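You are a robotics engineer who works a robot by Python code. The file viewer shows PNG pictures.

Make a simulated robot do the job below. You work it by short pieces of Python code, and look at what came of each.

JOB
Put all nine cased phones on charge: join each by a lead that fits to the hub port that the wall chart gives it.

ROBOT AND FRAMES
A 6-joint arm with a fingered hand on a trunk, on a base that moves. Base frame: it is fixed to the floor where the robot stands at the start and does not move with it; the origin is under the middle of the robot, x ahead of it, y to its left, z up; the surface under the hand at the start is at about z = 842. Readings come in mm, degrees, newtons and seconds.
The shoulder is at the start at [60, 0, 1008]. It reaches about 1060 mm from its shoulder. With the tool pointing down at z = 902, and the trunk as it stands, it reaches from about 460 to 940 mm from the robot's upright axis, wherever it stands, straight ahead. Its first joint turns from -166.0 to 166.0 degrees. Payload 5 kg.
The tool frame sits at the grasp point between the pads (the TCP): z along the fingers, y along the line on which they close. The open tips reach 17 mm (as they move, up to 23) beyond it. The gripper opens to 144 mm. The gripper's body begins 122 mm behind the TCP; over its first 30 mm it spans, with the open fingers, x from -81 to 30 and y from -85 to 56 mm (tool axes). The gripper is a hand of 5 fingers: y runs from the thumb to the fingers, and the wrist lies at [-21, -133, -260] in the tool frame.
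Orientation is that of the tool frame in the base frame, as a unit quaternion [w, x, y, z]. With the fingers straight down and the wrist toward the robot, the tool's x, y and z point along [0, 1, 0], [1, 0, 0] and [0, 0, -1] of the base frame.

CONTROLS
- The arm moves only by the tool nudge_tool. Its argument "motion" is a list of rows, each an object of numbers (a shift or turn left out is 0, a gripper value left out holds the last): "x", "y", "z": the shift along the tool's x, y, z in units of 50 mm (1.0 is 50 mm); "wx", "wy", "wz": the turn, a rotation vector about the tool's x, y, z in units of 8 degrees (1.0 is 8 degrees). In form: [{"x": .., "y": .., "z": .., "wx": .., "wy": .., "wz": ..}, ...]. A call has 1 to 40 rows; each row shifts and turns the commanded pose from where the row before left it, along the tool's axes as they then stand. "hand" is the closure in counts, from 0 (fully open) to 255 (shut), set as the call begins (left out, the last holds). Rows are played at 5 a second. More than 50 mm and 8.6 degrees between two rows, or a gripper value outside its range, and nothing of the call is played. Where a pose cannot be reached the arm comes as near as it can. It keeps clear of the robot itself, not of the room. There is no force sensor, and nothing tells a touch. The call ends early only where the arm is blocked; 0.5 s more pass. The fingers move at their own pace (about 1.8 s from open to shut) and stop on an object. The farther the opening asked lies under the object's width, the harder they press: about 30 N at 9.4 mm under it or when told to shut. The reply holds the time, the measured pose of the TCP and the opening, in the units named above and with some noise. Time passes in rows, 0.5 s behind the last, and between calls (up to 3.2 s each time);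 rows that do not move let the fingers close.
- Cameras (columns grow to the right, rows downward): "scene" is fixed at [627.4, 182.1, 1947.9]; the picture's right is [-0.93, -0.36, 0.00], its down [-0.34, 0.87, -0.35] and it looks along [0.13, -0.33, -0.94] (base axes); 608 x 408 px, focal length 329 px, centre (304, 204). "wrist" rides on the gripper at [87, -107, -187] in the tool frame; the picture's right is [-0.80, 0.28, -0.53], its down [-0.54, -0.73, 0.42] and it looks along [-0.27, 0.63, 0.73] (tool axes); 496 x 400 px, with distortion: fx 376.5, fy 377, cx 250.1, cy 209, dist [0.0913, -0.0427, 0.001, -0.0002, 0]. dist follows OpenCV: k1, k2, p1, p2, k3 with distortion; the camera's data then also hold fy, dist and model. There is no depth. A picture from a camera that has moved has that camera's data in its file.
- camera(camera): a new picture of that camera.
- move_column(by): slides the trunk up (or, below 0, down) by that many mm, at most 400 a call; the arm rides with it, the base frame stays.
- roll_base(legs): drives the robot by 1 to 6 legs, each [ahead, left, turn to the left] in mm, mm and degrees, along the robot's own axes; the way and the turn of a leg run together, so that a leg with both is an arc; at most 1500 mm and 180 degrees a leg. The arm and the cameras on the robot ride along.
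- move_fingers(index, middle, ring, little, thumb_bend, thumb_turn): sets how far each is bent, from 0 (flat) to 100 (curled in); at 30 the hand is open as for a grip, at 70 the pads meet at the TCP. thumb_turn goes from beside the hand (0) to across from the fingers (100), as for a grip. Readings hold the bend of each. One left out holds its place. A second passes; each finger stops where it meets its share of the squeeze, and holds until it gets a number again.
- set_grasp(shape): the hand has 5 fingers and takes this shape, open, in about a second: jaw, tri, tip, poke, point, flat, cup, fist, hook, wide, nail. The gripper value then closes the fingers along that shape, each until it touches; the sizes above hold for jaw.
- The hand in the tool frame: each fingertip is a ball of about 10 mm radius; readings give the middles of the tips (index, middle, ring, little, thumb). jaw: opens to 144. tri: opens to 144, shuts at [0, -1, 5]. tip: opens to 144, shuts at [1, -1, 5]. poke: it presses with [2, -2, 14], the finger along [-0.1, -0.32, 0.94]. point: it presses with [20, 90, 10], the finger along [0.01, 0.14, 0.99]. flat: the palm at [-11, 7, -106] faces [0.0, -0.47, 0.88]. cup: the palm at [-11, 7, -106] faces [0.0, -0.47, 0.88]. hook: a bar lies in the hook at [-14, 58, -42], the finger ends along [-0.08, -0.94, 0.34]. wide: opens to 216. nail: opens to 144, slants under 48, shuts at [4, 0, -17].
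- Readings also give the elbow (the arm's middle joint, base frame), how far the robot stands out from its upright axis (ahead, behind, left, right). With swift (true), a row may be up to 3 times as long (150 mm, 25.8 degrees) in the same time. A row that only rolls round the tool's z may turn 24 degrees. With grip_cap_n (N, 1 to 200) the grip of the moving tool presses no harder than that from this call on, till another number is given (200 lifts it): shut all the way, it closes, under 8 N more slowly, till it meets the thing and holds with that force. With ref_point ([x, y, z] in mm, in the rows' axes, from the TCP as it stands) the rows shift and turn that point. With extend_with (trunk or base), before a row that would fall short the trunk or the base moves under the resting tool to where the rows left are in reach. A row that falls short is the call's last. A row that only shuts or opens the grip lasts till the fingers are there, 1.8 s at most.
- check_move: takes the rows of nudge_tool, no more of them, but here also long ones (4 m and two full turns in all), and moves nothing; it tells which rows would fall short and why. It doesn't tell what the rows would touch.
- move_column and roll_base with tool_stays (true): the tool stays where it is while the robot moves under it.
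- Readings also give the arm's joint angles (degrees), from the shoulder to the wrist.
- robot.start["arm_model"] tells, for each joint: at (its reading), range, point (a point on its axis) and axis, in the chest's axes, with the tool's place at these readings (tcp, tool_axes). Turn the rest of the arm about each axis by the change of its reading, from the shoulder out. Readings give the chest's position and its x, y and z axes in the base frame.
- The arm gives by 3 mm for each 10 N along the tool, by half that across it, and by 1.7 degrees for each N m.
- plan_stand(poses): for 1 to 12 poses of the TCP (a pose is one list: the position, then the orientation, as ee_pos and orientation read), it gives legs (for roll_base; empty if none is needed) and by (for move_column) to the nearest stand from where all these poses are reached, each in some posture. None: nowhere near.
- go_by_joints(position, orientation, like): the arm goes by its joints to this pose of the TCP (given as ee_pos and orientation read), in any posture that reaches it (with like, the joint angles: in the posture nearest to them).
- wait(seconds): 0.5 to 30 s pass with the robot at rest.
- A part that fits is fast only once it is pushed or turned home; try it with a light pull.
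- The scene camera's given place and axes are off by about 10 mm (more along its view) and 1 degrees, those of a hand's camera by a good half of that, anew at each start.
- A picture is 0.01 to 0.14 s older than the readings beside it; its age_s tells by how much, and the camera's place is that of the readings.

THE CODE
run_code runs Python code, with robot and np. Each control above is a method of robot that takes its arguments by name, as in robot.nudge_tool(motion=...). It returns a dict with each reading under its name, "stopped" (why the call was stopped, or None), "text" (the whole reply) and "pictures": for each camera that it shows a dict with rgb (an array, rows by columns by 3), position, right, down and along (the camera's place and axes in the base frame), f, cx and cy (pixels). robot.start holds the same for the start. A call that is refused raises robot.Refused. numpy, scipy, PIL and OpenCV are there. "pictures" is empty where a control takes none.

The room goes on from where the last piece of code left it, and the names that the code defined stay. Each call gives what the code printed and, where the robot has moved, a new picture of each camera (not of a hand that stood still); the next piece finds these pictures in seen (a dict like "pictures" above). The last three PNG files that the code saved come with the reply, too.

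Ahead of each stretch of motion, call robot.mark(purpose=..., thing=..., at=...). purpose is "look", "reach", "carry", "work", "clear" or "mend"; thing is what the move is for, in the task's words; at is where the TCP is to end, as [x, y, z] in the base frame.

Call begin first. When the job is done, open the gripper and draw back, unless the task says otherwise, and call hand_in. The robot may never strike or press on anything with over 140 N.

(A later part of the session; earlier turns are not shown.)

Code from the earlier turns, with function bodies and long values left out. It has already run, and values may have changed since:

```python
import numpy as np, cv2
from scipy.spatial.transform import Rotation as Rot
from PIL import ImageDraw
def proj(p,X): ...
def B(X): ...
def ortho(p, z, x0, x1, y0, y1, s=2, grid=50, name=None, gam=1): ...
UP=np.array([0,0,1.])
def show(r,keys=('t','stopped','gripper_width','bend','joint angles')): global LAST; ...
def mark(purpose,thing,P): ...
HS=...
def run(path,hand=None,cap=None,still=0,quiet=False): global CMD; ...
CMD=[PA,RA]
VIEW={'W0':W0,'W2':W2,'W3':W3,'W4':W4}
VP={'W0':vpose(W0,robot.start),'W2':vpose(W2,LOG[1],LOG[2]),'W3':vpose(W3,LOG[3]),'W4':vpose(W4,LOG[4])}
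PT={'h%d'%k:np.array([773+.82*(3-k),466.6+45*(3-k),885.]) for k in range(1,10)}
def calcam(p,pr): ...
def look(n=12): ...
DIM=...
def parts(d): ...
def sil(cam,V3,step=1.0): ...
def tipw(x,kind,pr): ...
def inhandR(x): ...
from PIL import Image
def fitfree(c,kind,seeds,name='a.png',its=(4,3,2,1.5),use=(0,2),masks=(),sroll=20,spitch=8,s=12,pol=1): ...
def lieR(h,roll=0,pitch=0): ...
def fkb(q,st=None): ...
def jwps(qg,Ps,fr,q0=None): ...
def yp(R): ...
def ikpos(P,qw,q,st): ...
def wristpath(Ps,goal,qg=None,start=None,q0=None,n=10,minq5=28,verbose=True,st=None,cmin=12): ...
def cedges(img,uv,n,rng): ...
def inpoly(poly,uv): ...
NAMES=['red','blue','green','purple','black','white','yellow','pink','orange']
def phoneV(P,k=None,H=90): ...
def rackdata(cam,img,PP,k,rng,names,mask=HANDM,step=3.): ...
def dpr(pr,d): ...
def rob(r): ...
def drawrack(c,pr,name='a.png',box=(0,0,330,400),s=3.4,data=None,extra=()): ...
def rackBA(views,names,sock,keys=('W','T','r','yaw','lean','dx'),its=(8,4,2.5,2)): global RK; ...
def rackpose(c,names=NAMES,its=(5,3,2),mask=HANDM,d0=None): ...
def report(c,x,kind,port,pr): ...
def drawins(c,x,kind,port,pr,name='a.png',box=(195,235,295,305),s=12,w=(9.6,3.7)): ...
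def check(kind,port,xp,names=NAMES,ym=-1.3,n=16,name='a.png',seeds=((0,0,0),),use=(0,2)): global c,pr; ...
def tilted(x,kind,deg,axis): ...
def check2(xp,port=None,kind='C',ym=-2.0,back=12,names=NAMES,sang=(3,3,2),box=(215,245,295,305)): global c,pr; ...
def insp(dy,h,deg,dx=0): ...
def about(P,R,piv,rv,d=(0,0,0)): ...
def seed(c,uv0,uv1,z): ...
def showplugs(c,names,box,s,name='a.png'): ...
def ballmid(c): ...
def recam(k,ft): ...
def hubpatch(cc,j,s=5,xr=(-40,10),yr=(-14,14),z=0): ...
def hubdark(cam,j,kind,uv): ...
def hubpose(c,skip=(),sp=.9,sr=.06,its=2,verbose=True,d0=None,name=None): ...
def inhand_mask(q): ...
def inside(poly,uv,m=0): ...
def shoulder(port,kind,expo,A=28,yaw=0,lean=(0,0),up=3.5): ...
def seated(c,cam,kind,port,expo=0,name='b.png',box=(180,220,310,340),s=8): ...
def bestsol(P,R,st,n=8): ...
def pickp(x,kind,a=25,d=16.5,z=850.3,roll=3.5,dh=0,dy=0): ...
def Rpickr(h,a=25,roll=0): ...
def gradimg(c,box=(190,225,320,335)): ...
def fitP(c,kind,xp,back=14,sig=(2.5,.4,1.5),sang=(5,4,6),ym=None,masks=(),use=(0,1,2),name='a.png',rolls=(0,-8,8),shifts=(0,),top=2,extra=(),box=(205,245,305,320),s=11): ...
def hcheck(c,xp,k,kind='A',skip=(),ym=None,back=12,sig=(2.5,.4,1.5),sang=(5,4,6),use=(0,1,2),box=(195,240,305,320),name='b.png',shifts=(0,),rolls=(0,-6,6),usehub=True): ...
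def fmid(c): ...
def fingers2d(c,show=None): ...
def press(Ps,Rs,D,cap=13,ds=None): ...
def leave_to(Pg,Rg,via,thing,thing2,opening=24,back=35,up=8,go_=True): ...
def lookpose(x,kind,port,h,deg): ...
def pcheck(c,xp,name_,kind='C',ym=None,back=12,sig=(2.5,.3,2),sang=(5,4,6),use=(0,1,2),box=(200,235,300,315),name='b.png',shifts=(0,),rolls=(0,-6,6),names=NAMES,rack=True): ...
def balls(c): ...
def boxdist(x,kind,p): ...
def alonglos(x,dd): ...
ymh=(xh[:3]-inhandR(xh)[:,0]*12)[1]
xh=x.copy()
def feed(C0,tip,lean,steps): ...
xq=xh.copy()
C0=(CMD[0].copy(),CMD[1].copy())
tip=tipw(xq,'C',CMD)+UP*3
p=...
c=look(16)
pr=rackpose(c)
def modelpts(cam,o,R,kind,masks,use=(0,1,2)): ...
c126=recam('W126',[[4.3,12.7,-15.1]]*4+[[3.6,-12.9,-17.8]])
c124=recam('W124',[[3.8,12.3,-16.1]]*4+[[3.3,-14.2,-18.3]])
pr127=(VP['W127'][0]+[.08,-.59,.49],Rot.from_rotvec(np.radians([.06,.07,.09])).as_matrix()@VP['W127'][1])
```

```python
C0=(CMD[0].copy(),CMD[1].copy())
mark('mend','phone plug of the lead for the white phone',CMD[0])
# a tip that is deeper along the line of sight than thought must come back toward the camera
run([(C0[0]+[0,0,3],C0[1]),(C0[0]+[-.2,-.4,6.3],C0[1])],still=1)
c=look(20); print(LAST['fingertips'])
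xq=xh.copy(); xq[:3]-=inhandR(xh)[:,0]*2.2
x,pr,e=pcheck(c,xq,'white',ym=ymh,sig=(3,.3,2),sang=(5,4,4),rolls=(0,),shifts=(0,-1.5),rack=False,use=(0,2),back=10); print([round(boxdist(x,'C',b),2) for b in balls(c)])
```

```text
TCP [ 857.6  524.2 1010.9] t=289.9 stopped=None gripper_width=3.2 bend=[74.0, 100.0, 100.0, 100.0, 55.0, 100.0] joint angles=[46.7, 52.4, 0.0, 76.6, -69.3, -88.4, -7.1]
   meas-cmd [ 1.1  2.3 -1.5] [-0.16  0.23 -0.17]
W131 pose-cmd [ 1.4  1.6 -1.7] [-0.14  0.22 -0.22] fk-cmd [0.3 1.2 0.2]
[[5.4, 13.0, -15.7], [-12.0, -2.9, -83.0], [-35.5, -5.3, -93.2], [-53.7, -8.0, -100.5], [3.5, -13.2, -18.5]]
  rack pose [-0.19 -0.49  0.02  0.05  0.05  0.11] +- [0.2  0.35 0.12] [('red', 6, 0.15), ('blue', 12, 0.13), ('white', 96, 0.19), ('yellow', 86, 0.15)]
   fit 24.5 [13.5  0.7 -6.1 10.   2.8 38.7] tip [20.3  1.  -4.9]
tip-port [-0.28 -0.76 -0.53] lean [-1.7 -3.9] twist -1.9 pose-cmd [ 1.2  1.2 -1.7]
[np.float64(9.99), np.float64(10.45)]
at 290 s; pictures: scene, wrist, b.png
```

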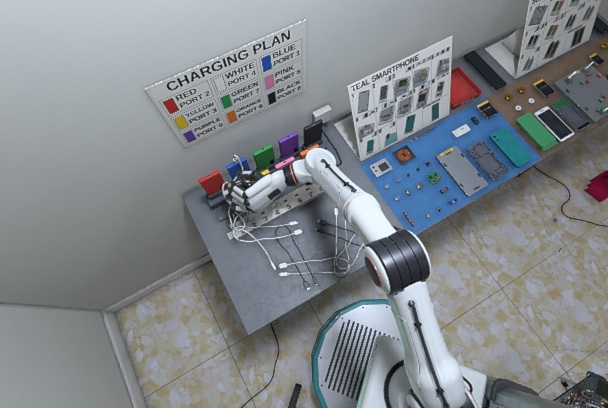

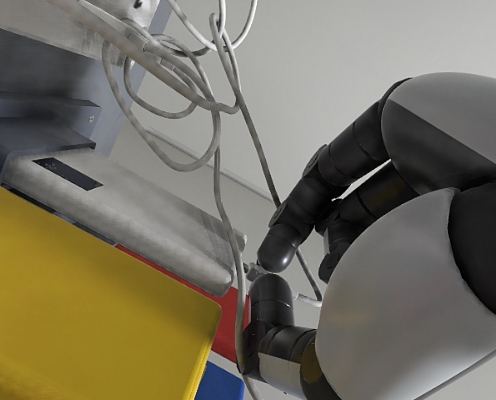

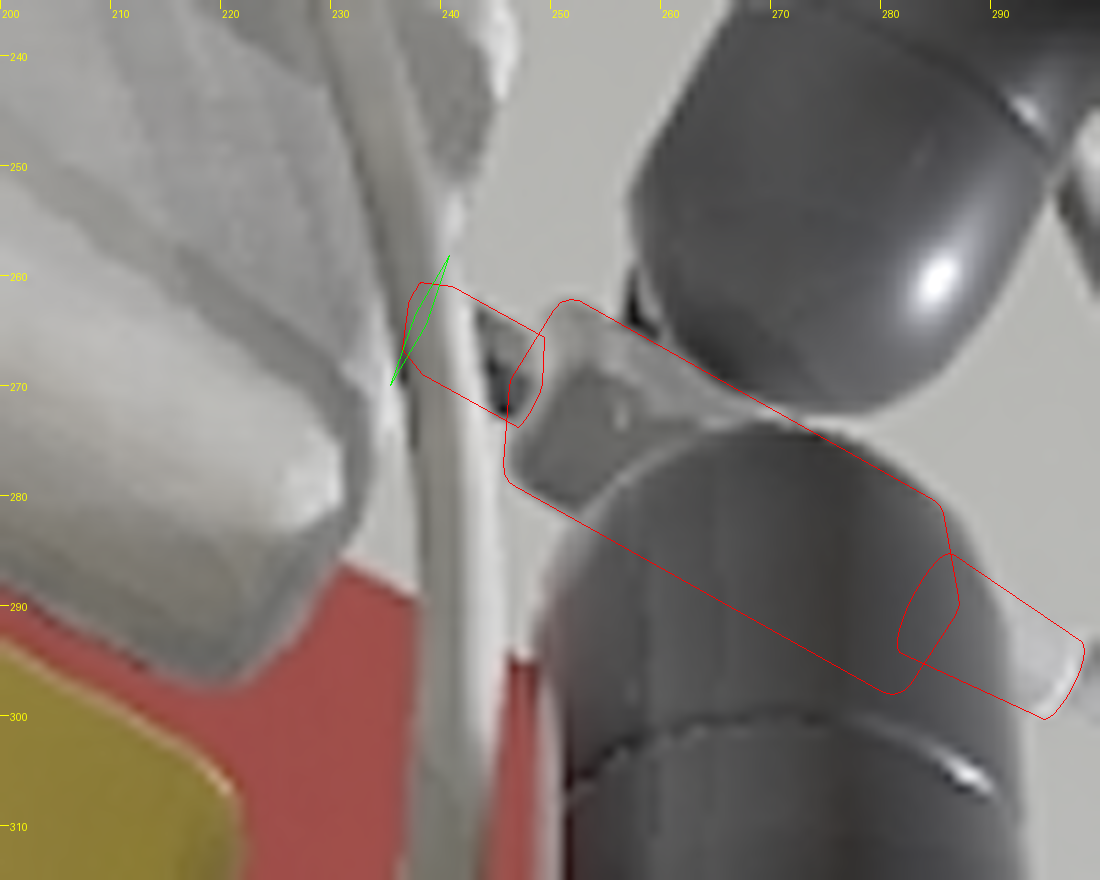

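```python
x131=x.copy(); C0=(CMD[0].copy(),CMD[1].copy())
def axial(c,ref,box=(286,284,312,308)):
    "shift of the boot's end in the picture against a reference picture"
    a=c['f32'].mean(2); b=ref.mean(2); return None
run([(C0[0]+[-.5,-1.0,.6],C0[1]),(C0[0]+[-.8,-1.6,0],C0[1]),(C0[0]+[-.8,-1.6,-2.5],C0[1]),(C0[0]+[-.8,-1.6,-5.0],C0[1])],still=1)
c=look(20); print(LAST['fingertips'])
x,pr,e=pcheck(c,x131,'white',ym=None,sig=(3,.3,1),sang=(3,3,3),rolls=(0,),shifts=(0,-1.5),rack=False,use=(0,2),back=10); report(c,x131,'C',PT['white'],pr)
```

```text
TCP [ 857.3  522.8 1009.6] t=291.2 stopped=None gripper_width=1.8 bend=[74.0, 100.0, 100.0, 100.0, 55.0, 100.0] joint angles=[46.9, 52.7, 0.0, 76.4, -69.2, -88.8, -7.3]
   meas-cmd [1.7 2.4 2.2] [-0.16 -0.05 -0.14]
W132 pose-cmd [1.6 1.3 2.4] [-0.12 -0.02 -0.18] fk-cmd [1.  0.9 3.8]
[[3.6, 13.5, -13.6], [-12.0, -2.9, -83.0], [-35.5, -5.3, -93.2], [-53.7, -8.0, -100.5], [3.5, -12.0, -17.8]]
  rack pose [-0.22 -1.3  -0.38  0.06  0.08  0.12] +- [0.23 0.4  0.13] [('red', 5, 0.13), ('blue', 9, 0.18), ('white', 94, 0.31), ('yellow', 85, 0.15)]
   fit 20.3 [12.3  0.9 -6.7  9.3  3.9 38.6] tip [19.1  1.4 -5.5]
tip-port [-1.37 -3.32 -0.59] lean [-2.7 -3.3] twist -1.8 pose-cmd [1.4 0.  2. ]
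tip-port [-0.8  -3.51 -1.86] lean [-1.5 -3.9] twist -1.8 pose-cmd [1.4 0.  2. ]
at 291 s; pictures: scene, wrist, b.png
```

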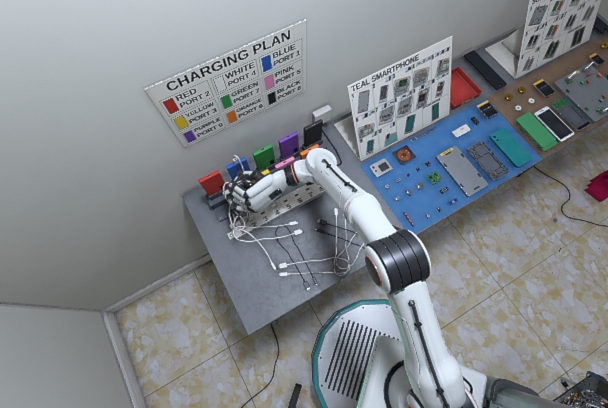

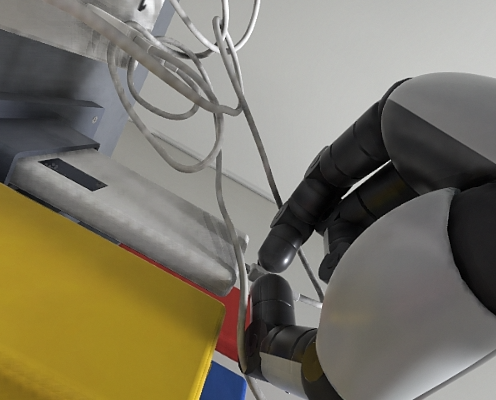

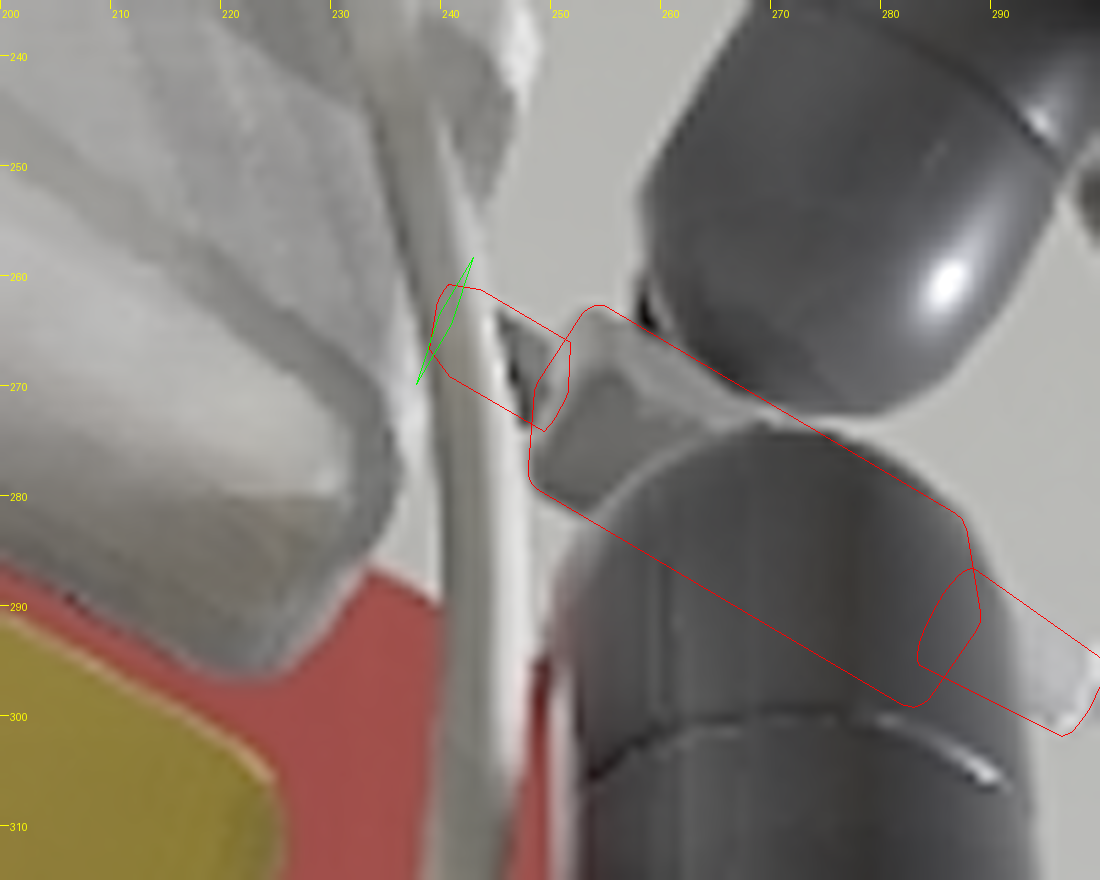

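```python
x132=x.copy(); C0=(CMD[0].copy(),CMD[1].copy()); LS=np.array([.43,.9,0])
run([(C0[0]+UP*1.6+LS*.3,C0[1]),(C0[0]+UP*1.8+LS*1.0,C0[1]),(C0[0]+UP*1.8+LS*1.7,C0[1]),(C0[0]+UP*1.8+LS*2.4,C0[1])],still=1)
c=look(20); print(LAST['fingertips'])
x,pr,e=pcheck(c,x132,'white',ym=None,sig=(3,.3,1),sang=(4,3,3),rolls=(0,),shifts=(0,-1.5),rack=False,use=(0,2),back=9,box=(215,235,310,315)); report(c,x132,'C',PT['white'],pr)
```

```text
TCP [ 857.5  521.4 1009.6] t=292.3 stopped=None gripper_width=2.1 bend=[74.0, 100.0, 100.0, 100.0, 55.0, 100.0] joint angles=[46.8, 52.6, 0.0, 76.5, -69.3, -88.5, -7.2]
   meas-cmd [ 0.8 -1.1  0.4] [-0.2   0.   -0.14]
W133 pose-cmd [ 0.4 -1.3  0.5] [-0.17  0.05 -0.21] fk-cmd [ 0.1 -0.5  1.8]
[[3.6, 13.5, -13.6], [-12.0, -2.9, -83.0], [-35.5, -5.3, -93.2], [-53.7, -8.0, -100.5], [2.6, -12.8, -17.9]]
  rack pose [ 0.15 -0.28 -0.48  0.05  0.09  0.08] +- [0.22 0.38 0.13] [('red', 5, 0.12), ('blue', 11, 0.19), ('white', 95, 0.22), ('yellow', 85, 0.15)]
   fit 21.3 [12.2  0.7 -6.6  8.9  2.7 38.1] tip [19.1  1.1 -5.5]
tip-port [-1.06 -3.   -0.75] lean [-2.4 -4.6] twist -1.3 pose-cmd [ 0.5 -1.6 -0. ]
tip-port [-1.28 -2.73 -0.83] lean [-2.8 -3.4] twist -1.9 pose-cmd [ 0.5 -1.6 -0. ]
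at 292 s; pictures: scene, wrist, b.png
```

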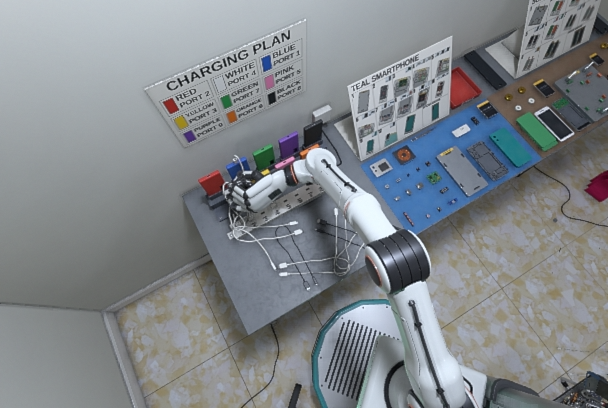

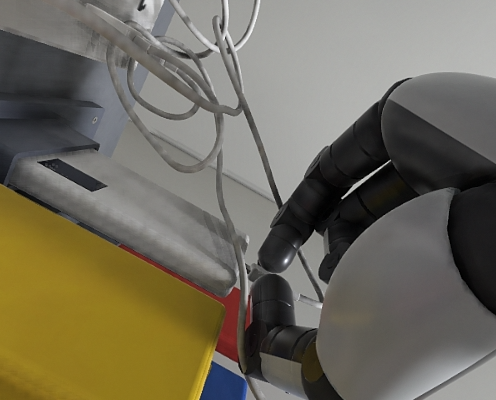

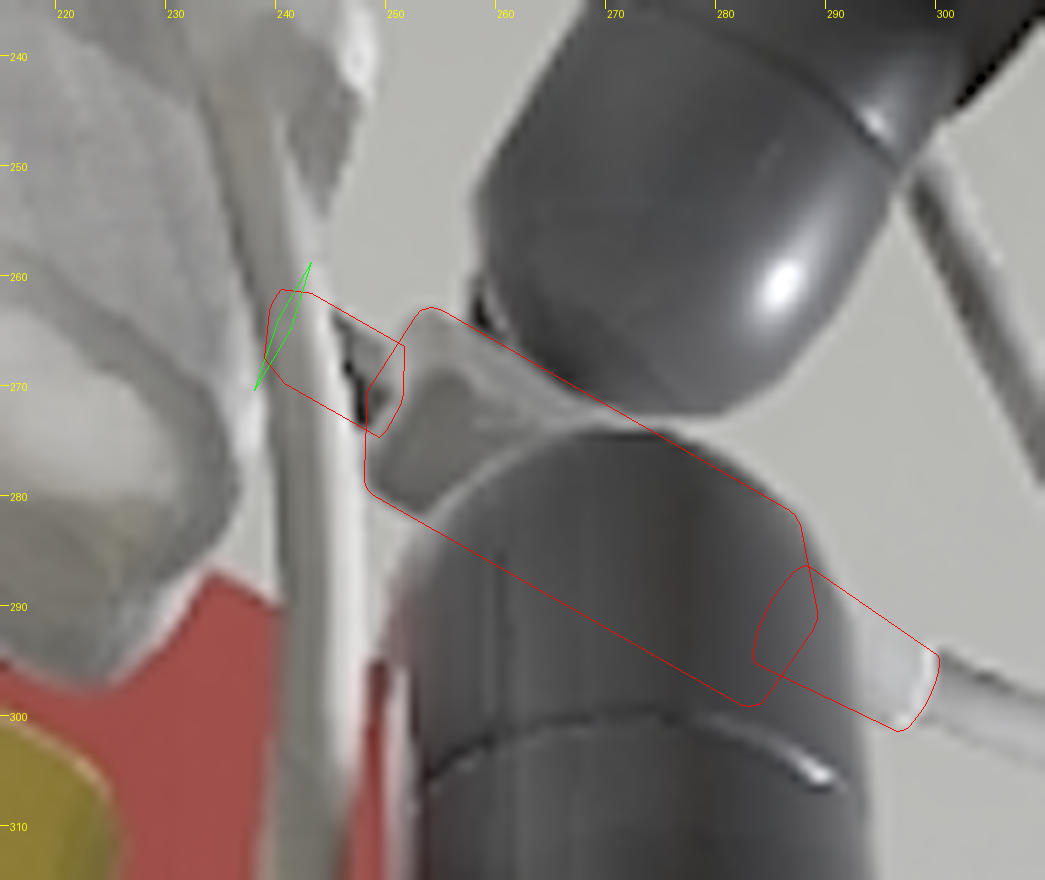

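```python
C0=(CMD[0].copy(),CMD[1].copy())
run([(C0[0]+UP*1.2+LS*.2,C0[1]),(C0[0]+UP*1.2+LS*.9,C0[1]),(C0[0]+UP*1.0+LS*1.6,C0[1]),(C0[0]+UP*.8+LS*2.2,C0[1])],still=1)
c=look(20); print(LAST['fingertips'])
x,pr,e=pcheck(c,x132,'white',ym=None,sig=(3,.3,1),sang=(4,3,3),rolls=(0,),shifts=(0,-1.5),rack=False,use=(0,2),back=9,box=(215,235,310,315)); report(c,x132,'C',PT['white'],pr)
```

```text
TCP [ 858.9  523.4 1009.2] t=293.4 stopped=None gripper_width=2.6 bend=[74.0, 100.0, 100.0, 100.0, 55.0, 100.0] joint angles=[46.6, 52.6, 0.0, 76.3, -69.5, -88.4, -7.0]
   meas-cmd [ 1.3 -1.1 -0.8] [-0.22  0.3  -0.17]
W134 pose-cmd [ 0.4 -1.2 -0.4] [-0.23  0.31 -0.21] fk-cmd [-0.6 -0.2  1.5]
[[3.6, 13.5, -13.6], [-12.0, -2.9, -83.0], [-35.5, -5.3, -93.2], [-53.7, -8.0, -100.5], [2.6, -12.8, -17.9]]
  rack pose [-0.14 -0.56 -0.15  0.04  0.04  0.12] +- [0.2  0.36 0.12] [('red', 5, 0.11), ('blue', 11, 0.14), ('white', 97, 0.22), ('yellow', 84, 0.14)]
   fit 20.0 [12.5  0.9 -6.4  9.9  4.  38.5] tip [19.3  1.4 -5.3]
tip-port [-0.39 -0.89 -0.79] lean [-2.5 -3. ] twist -1.7 pose-cmd [ 0.3 -1.7 -0.6]
tip-port [-0.62 -0.96 -0.55] lean [-3.  -3.4] twist -1.8 pose-cmd [ 0.3 -1.7 -0.6]
at 293 s; pictures: scene, wrist, b.png
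```

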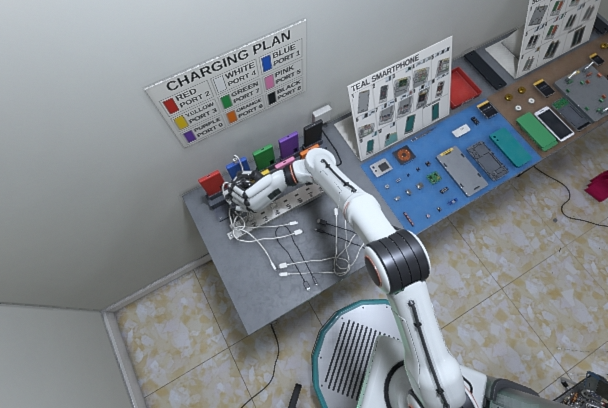

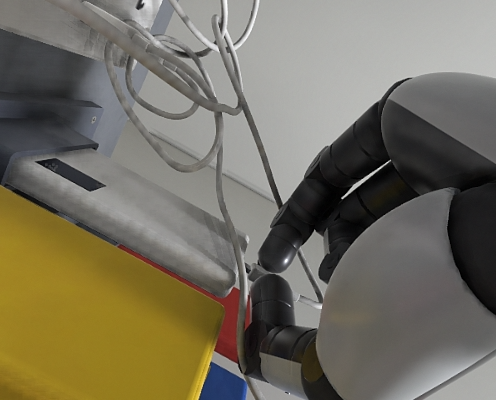

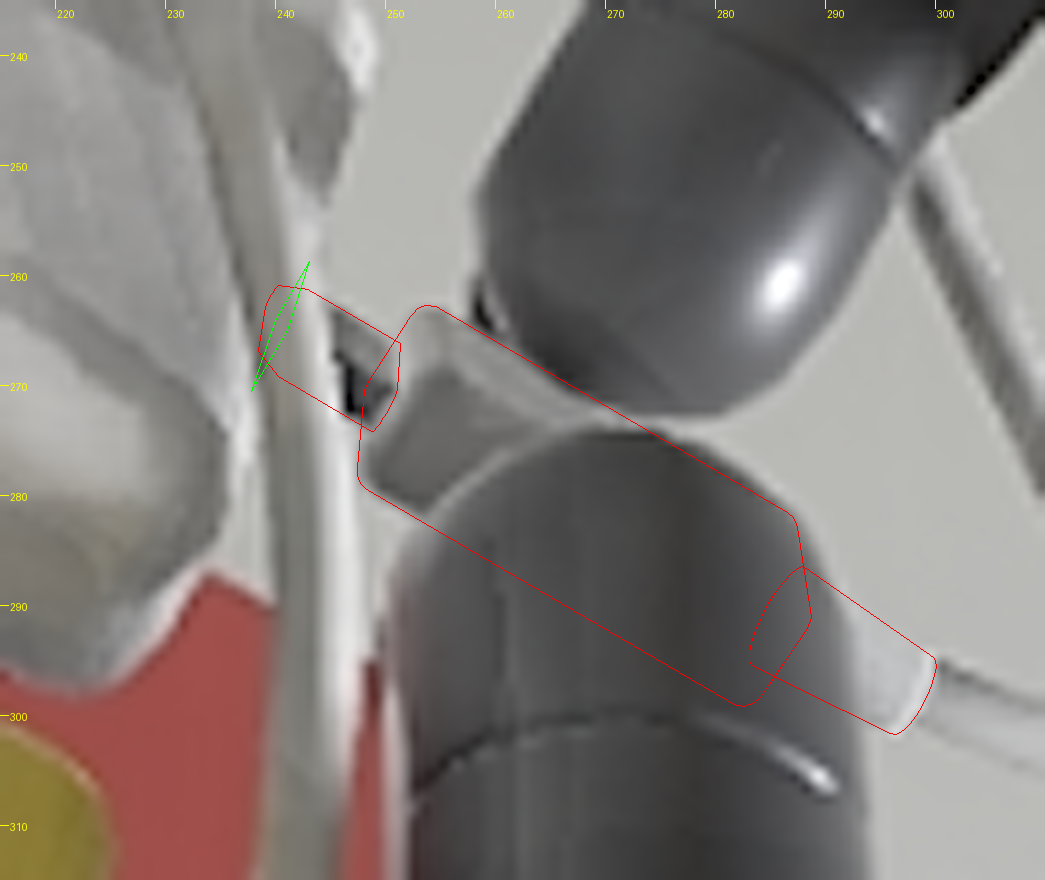

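```python
C0=(CMD[0].copy(),CMD[1].copy())
run([(C0[0]-UP*.2+LS*.5,C0[1]),(C0[0]-UP*.4+LS*1.0,C0[1]),(C0[0]-UP*.6+LS*1.4,C0[1])],still=1)
c=look(20); print(LAST['fingertips'])
x,pr,e=pcheck(c,x132,'white',ym=None,sig=(3,.3,1),sang=(4,3,3),rolls=(0,),shifts=(0,-1.5),rack=False,use=(0,2),back=9,box=(215,235,310,315)); report(c,x132,'C',PT['white'],pr)
```

```text
TCP [ 857.5  525.9 1009. ] t=294.3 stopped=None gripper_width=2.7 bend=[74.0, 100.0, 100.0, 100.0, 55.0, 100.0] joint angles=[46.5, 52.8, 0.0, 76.1, -69.5, -88.3, -7.0]
   meas-cmd [-0.7  0.2 -0.4] [-0.29  0.24 -0.24]
W135 pose-cmd [ 0.4 -0.8  0.5] [-0.2   0.22 -0.28] fk-cmd [-0.5 -0.4  0.9]
[[3.6, 13.5, -13.6], [-12.0, -2.9, -83.0], [-35.5, -5.3, -93.2], [-53.7, -8.0, -100.5], [2.6, -12.8, -17.9]]
  rack pose [-0.21 -1.19 -0.77  0.03  0.06  0.16] +- [0.21 0.37 0.13] [('red', 4, 0.16), ('blue', 10, 0.19), ('white', 96, 0.26), ('yellow', 85, 0.18)]
   fit 20.9 [12.4  1.  -6.8  8.6  4.2 38.3] tip [19.2  1.5 -5.7]
tip-port [-0.28 -0.03 -0.83] lean [-3.6 -3.6] twist -1.6 pose-cmd [ 0.2 -2.  -0.2]
tip-port [-0.08  0.03 -0.81] lean [-2.9 -3.4] twist -1.9 pose-cmd [ 0.2 -2.  -0.2]
at 294 s; pictures: scene, wrist, b.png
```

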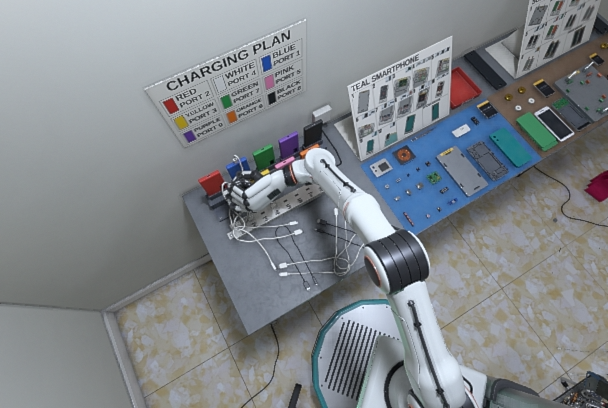

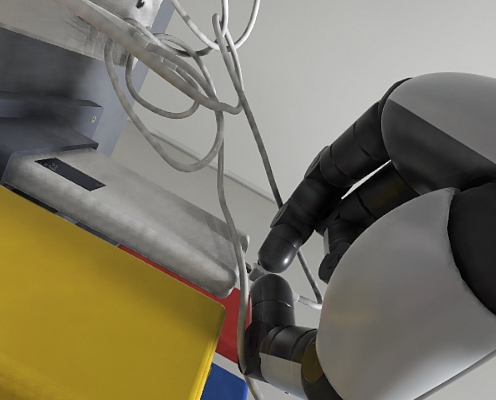

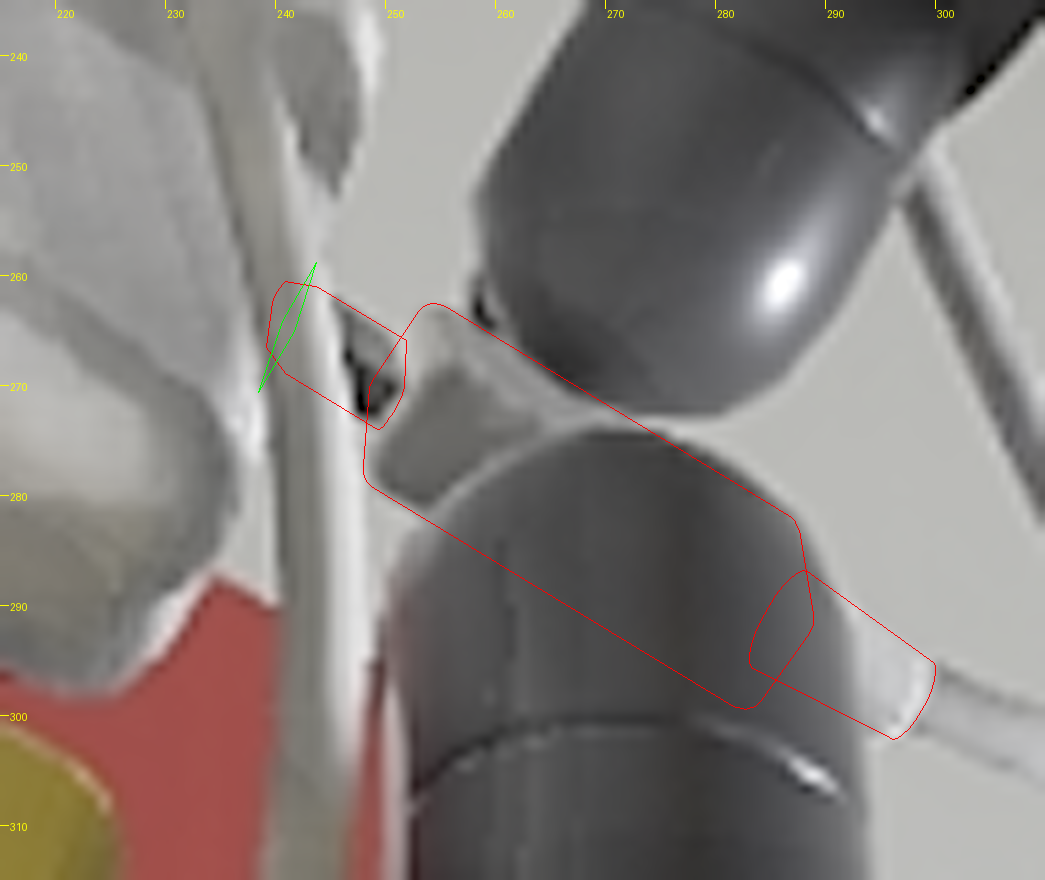

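```python
x135=x.copy(); C0=(CMD[0].copy(),CMD[1].copy())
run([(C0[0]-UP*1.0-LS*.6,C0[1]),(C0[0]-UP*2.2-LS*1.0,C0[1]),(C0[0]-UP*3.2-LS*1.2,C0[1])],still=1)
c=look(20); print(LAST['fingertips'])
x,pr,e=pcheck(c,x135,'white',ym=None,sig=(3,.3,1),sang=(4,3,3),rolls=(0,),shifts=(0,-1.5),rack=False,use=(0,2),back=9,box=(215,235,310,315)); report(c,x135,'C',PT['white'],pr)
```

```text
TCP [ 857.3  525.8 1008.8] t=295.2 stopped=None gripper_width=2.7 bend=[74.0, 100.0, 100.0, 100.0, 55.0, 100.0] joint angles=[46.5, 52.8, 0.0, 76.3, -69.4, -88.2, -7.2]
   meas-cmd [-0.4  1.2  2.6] [-0.13  0.17 -0.17]
W136 pose-cmd [0.7 0.2 3.5] [-0.11  0.12 -0.27] fk-cmd [-0.3  0.6  3. ]
[[3.6, 13.5, -13.6], [-12.0, -2.9, -83.0], [-35.5, -5.3, -93.2], [-53.7, -8.0, -100.5], [2.6, -12.8, -17.9]]
  rack pose [-0.21 -1.04 -0.63  0.02  0.05  0.14] +- [0.2  0.36 0.13] [('red', 4, 0.13), ('blue', 9, 0.21), ('white', 96, 0.18), ('yellow', 87, 0.16)]
   fit 20.6 [12.2  0.9 -6.5  8.9  3.5 38.4] tip [19.   1.3 -5.5]
tip-port [-0.09  0.12 -0.77] lean [-2.9 -3.9] twist -1.7 pose-cmd [ 0.5 -0.8  2.9]
tip-port [-0.45  0.1  -0.92] lean [-3.5 -3.5] twist -1.7 pose-cmd [ 0.5 -0.8  2.9]
at 295 s; pictures: scene, wrist, b.png
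```

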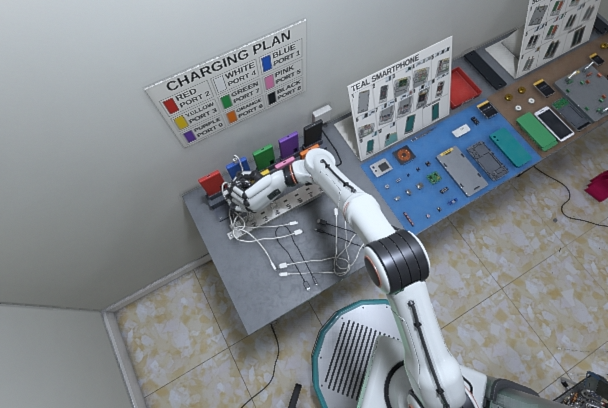

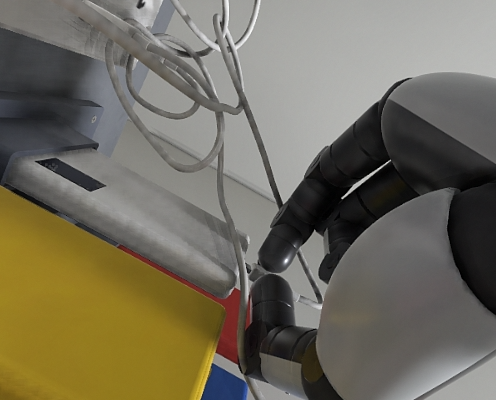

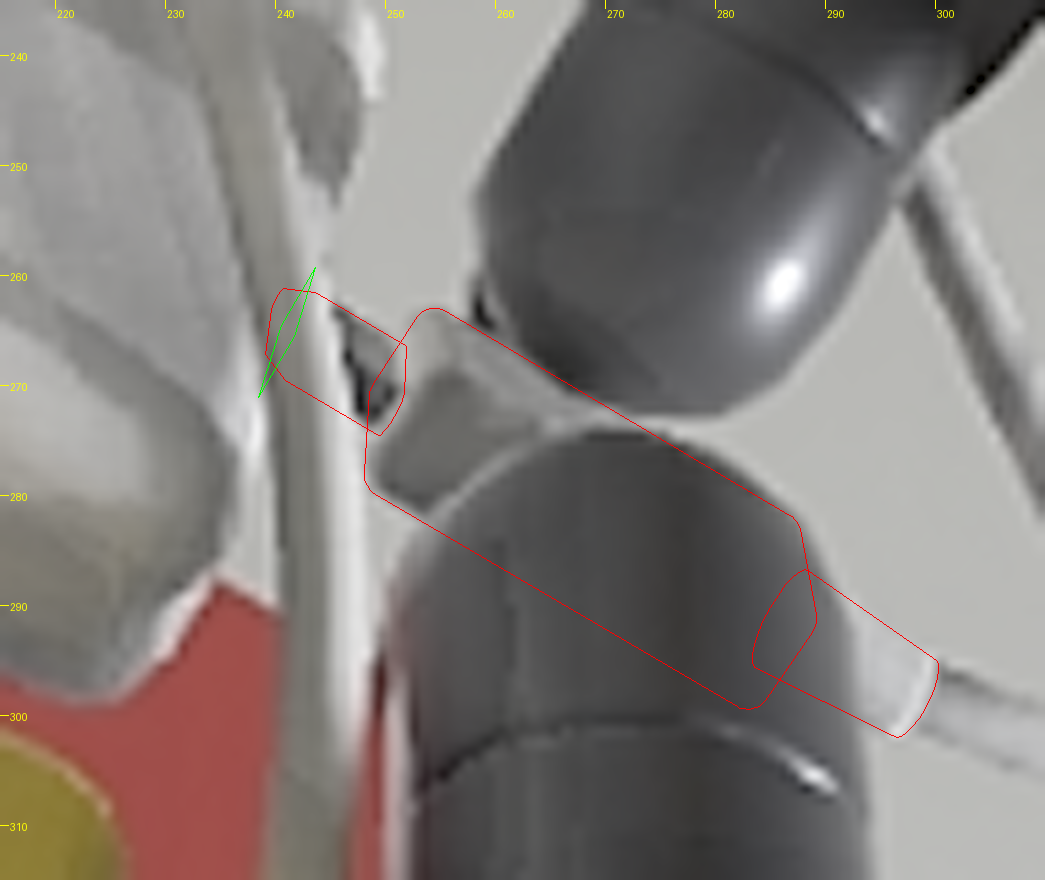

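```python
ims=[]; lst=[]
for k in VIEW:
    if k not in VP: continue
    cc=calcam(VIEW[k],VP[k])
    for n in NAMES:
        p=B(PT[n]); uv=proj(cc,p)
        if 5<uv[0]<490 and 5<uv[1]<395 and not inhand_mask([uv])[0]:
            v=cc['position']-p; el=np.degrees(np.arcsin(v[2]/np.linalg.norm(v)))
            if el>7: lst.append((n,k,int(np.linalg.norm(v)),int(el)))
for n in NAMES: print(n,[l[1:] for l in lst if l[0]==n])
rows=[]
for n in NAMES:
    L=sorted([l for l in lst if l[0]==n],key=lambda l:l[2]/np.sin(np.radians(l[3]))**.6)[:4]; row=Image.new('RGB',(1200,150))
    for i,l in enumerate(L):
        cc=calcam(VIEW[l[1]],VP[l[1]]); P_=PT[n]; im=ortho(cc,P_[2],P_[0]-9.4,P_[0]+9.4,P_[1]-18.7,P_[1]+18.7,s=8,grid=0,gam=.7); ImageDraw.Draw(im).text((2,2),'%s %s %d %d'%l,fill='red'); row.paste(im,(i*300,0))
    rows.append(np.array(row))
Image.fromarray(np.vstack(rows)).save('a.png')
```

```text
red [('W2', 622, 26), ('W3', 490, 17), ('W51', 318, 32), ('W72', 150, 23), ('W73', 147, 22), ('W74', 150, 22), ('W75', 149, 23), ('W76', 149, 21)]
blue [('W2', 588, 27), ('W51', 264, 39)]
green []
purple [('W0', 672, 24)]
black [('W0', 633, 25)]
white [('W2', 575, 32), ('W51', 285, 46), ('W60', 147, 19), ('W61', 144, 15), ('W62', 143, 14), ('W63', 142, 14), ('W64', 143, 15), ('W65', 142, 14), ('W66', 141, 14), ('W67', 142, 14), ('W68', 143, 15), ('W69', 141, 14), ('W70', 143, 14), ('W71', 142, 13), ('W72', 164, 36), ('W73', 160, 35), ('W74', 162, 35), ('W75', 163, 35), ('W76', 163, 34), ('W77', 145, 12), ('W78', 145, 12), ('W79', 144, 12), ('W80', 146, 11), ('W81', 148, 10), ('W82', 145, 11), ('W83', 144, 11), ('W84', 143, 17), ('W85', 142, 16), ('W86', 144, 17)]
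yellow [('W51', 242, 58), ('W60', 232, 12), ('W61', 230, 9), ('W62', 228, 8), ('W63', 227, 8), ('W64', 227, 9), ('W67', 227, 8), ('W68', 228, 9), ('W69', 227, 8), ('W70', 228, 8), ('W82', 232, 7), ('W83', 231, 7), ('W84', 229, 10), ('W85', 227, 10), ('W86', 229, 10), ('W126', 132, 16)]
pink [('W0', 668, 27)]
orange [('W0', 622, 29)]
at 295 s; pictures: a.png
```

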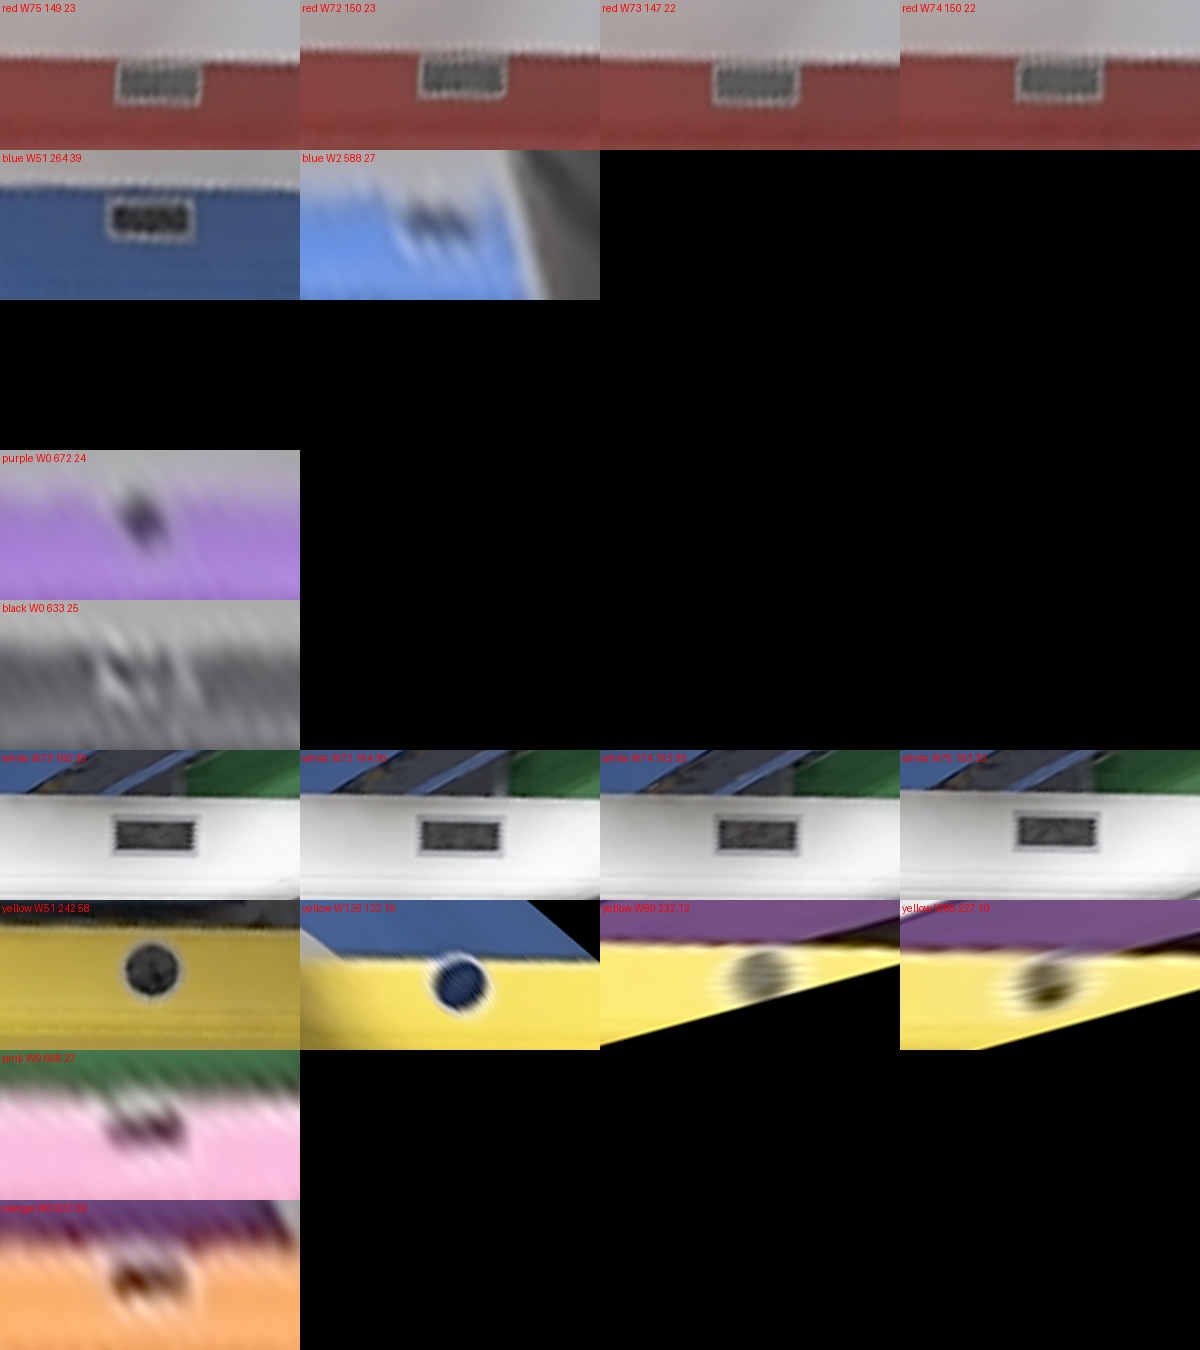

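```python
x136=x.copy(); C0=(CMD[0].copy(),CMD[1].copy()); LT=np.array([.9,-.43,0])
run([(C0[0]+LT*a+LS*b,C0[1]) for a,b in((1.0,.3),(0,1.2),(-1.6,.3),(-.6,-1.0),(0,0))],still=1,cap=15)
c=look(20); print(LAST['fingertips'])
x,pr,e=pcheck(c,x136,'white',ym=None,sig=(3,.3,1),sang=(4,3,3),rolls=(0,),shifts=(0,-1.5),rack=False,use=(0,2),back=9,box=(215,235,310,315)); report(c,x136,'C',PT['white'],pr)
```

```text
TCP [ 857.2  526.  1008.9] t=296.5 stopped=None gripper_width=2.3 bend=[74.0, 100.0, 100.0, 100.0, 55.0, 100.0] joint angles=[46.6, 52.8, 0.0, 76.2, -69.3, -88.4, -7.2]
   meas-cmd [-0.5  1.3  2.7] [-0.07  0.1  -0.16]
W137 pose-cmd [0.4 0.4 2.3] [-0.11  0.05 -0.2 ] fk-cmd [ 0.1 -0.4  4.3]
[[5.5, 13.4, -14.0], [-12.0, -2.9, -83.0], [-35.5, -5.3, -93.2], [-53.7, -8.0, -100.5], [1.9, -12.5, -18.3]]
  rack pose [-0.12 -1.13  0.62  0.02  0.07  0.13] +- [0.21 0.37 0.13] [('red', 4, 0.13), ('blue', 9, 0.17), ('white', 96, 0.25), ('yellow', 86, 0.17)]
   fit 21.6 [13.3  0.6 -6.7  8.6  2.  40.4] tip [20.1  0.9 -5.7]
tip-port [-0.4  -0.5  -1.76] lean [-2.2 -5.3] twist -3.6 pose-cmd [ 0.3 -0.8  3. ]
tip-port [-0.27  0.19 -0.73] lean [-2.8 -3.9] twist -1.6 pose-cmd [ 0.3 -0.8  3. ]
at 297 s; pictures: scene, wrist, b.png
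```

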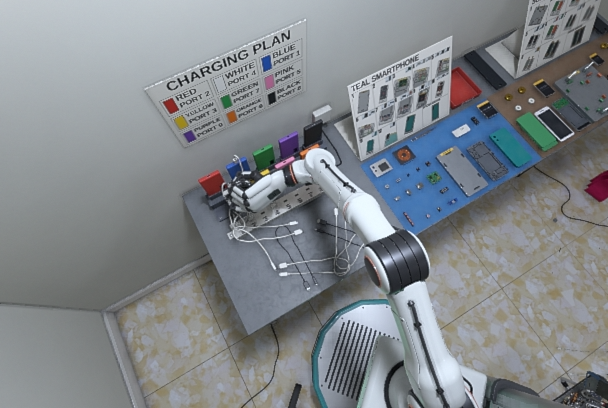

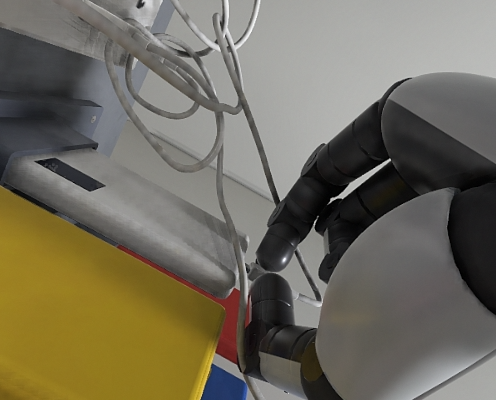

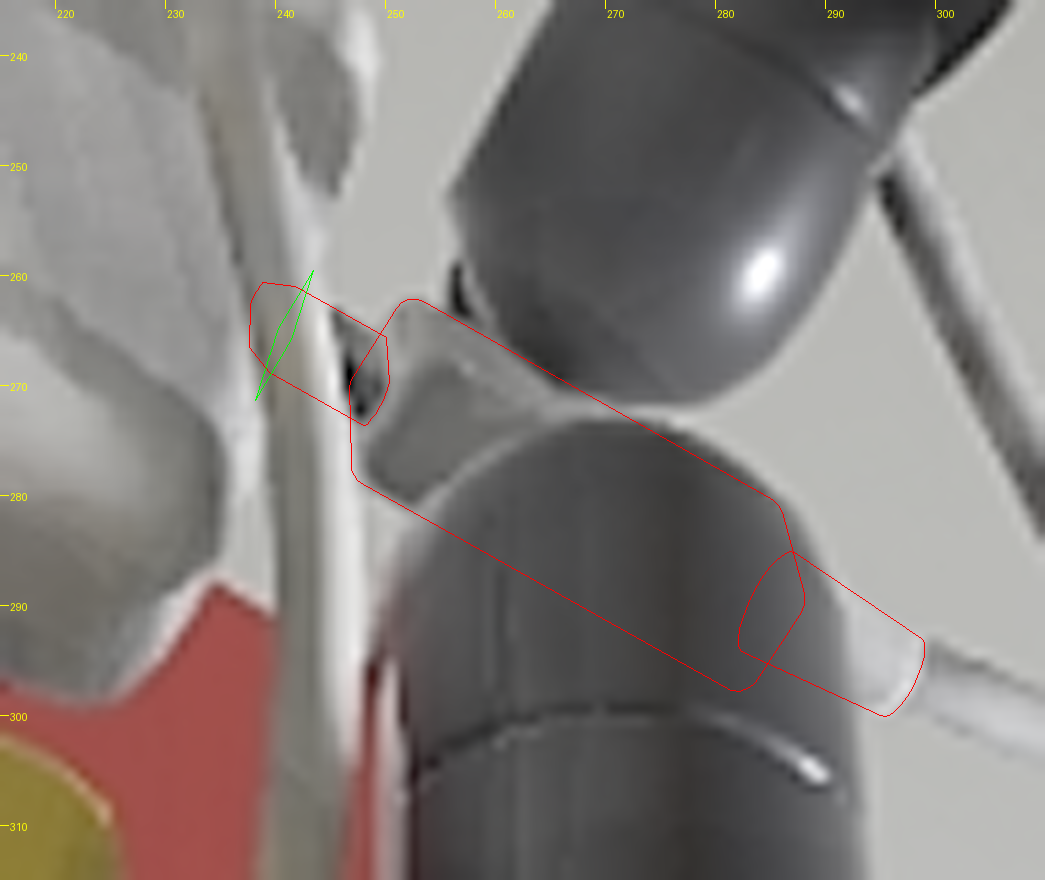

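```python
x137=x.copy(); C0=(CMD[0].copy(),CMD[1].copy())
HS['thumbbase']=((8,-62,-62),27)
mark('work','phone plug of the lead for the white phone',CMD[0]-UP*4)
N=C0[0]+C0[1]@(x137[:3]-inhandR(x137)[:,0]*9)+UP*3; ax=C0[1]@np.array([0,.96,.28]); print(ax)
p=[about(*C0,N,ax*a,d=d) for a,d in((3,[-.2,-.2,0]),(6,[-.4,-.5,-.3]),(9,[-.5,-.8,-.8]))]
print([round((P_+R_@np.array([30,-65,-62.]))[2],1) for P_,R_ in [C0]+p],yp(p[-1][1]))
run(p,still=1)
c=look(20); print(LAST['fingertips'])
xq=x137.copy(); Nn=xq[:3]-inhandR(xq)[:,0]*9; xq[3]+=6; xq[4]-=1.5; xq[:3]=Nn+inhandR(xq)[:,0]*9
x,pr,e=pcheck(c,xq,'white',ym=None,sig=(3,.4,1),sang=(6,4,3),rolls=(0,),shifts=(0,-1.5),rack=False,use=(0,2),back=9,box=(215,235,310,315))
```

```text
[-0.34  0.93 -0.15]
[np.float64(997.0), np.float64(999.0), np.float64(1000.8), np.float64(1002.3)] [35. 22. -3.]
TCP [ 860.   524.9 1008.2] t=297.5 stopped=None gripper_width=2.0 bend=[74.0, 100.0, 100.0, 100.0, 55.0, 100.0] joint angles=[45.8, 52.0, 0.0, 73.2, -75.9, -85.8, 4.5]
   meas-cmd [2.8 1.3 4.2] [0.29 0.03 0.12]
W138 pose-cmd [3.3 0.5 4. ] [0.24 0.07 0.14] fk-cmd [2.  1.  4.8]
[[5.0, 13.8, -13.8], [-12.0, -2.9, -83.0], [-35.5, -5.3, -93.2], [-53.7, -8.0, -100.5], [1.9, -12.5, -18.3]]
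  rack pose [-0.73 -0.13 -0.34  0.05  0.07  0.1 ] +- [0.19 0.31 0.12] [('red', 9, 0.1), ('blue', 11, 0.1), ('white', 94, 0.18), ('yellow', 83, 0.16)]
   fit 22.9 [13.   0.6 -6.4 11.2  1.9 40. ] tip [19.8  0.9 -5. ]
tip-port [-0.76 -0.63 -1.41] lean [-8.4 -6.4] twist -3.4 pose-cmd [2.6 0.4 3.7]
at 297 s; pictures: scene, wrist, b.png
```

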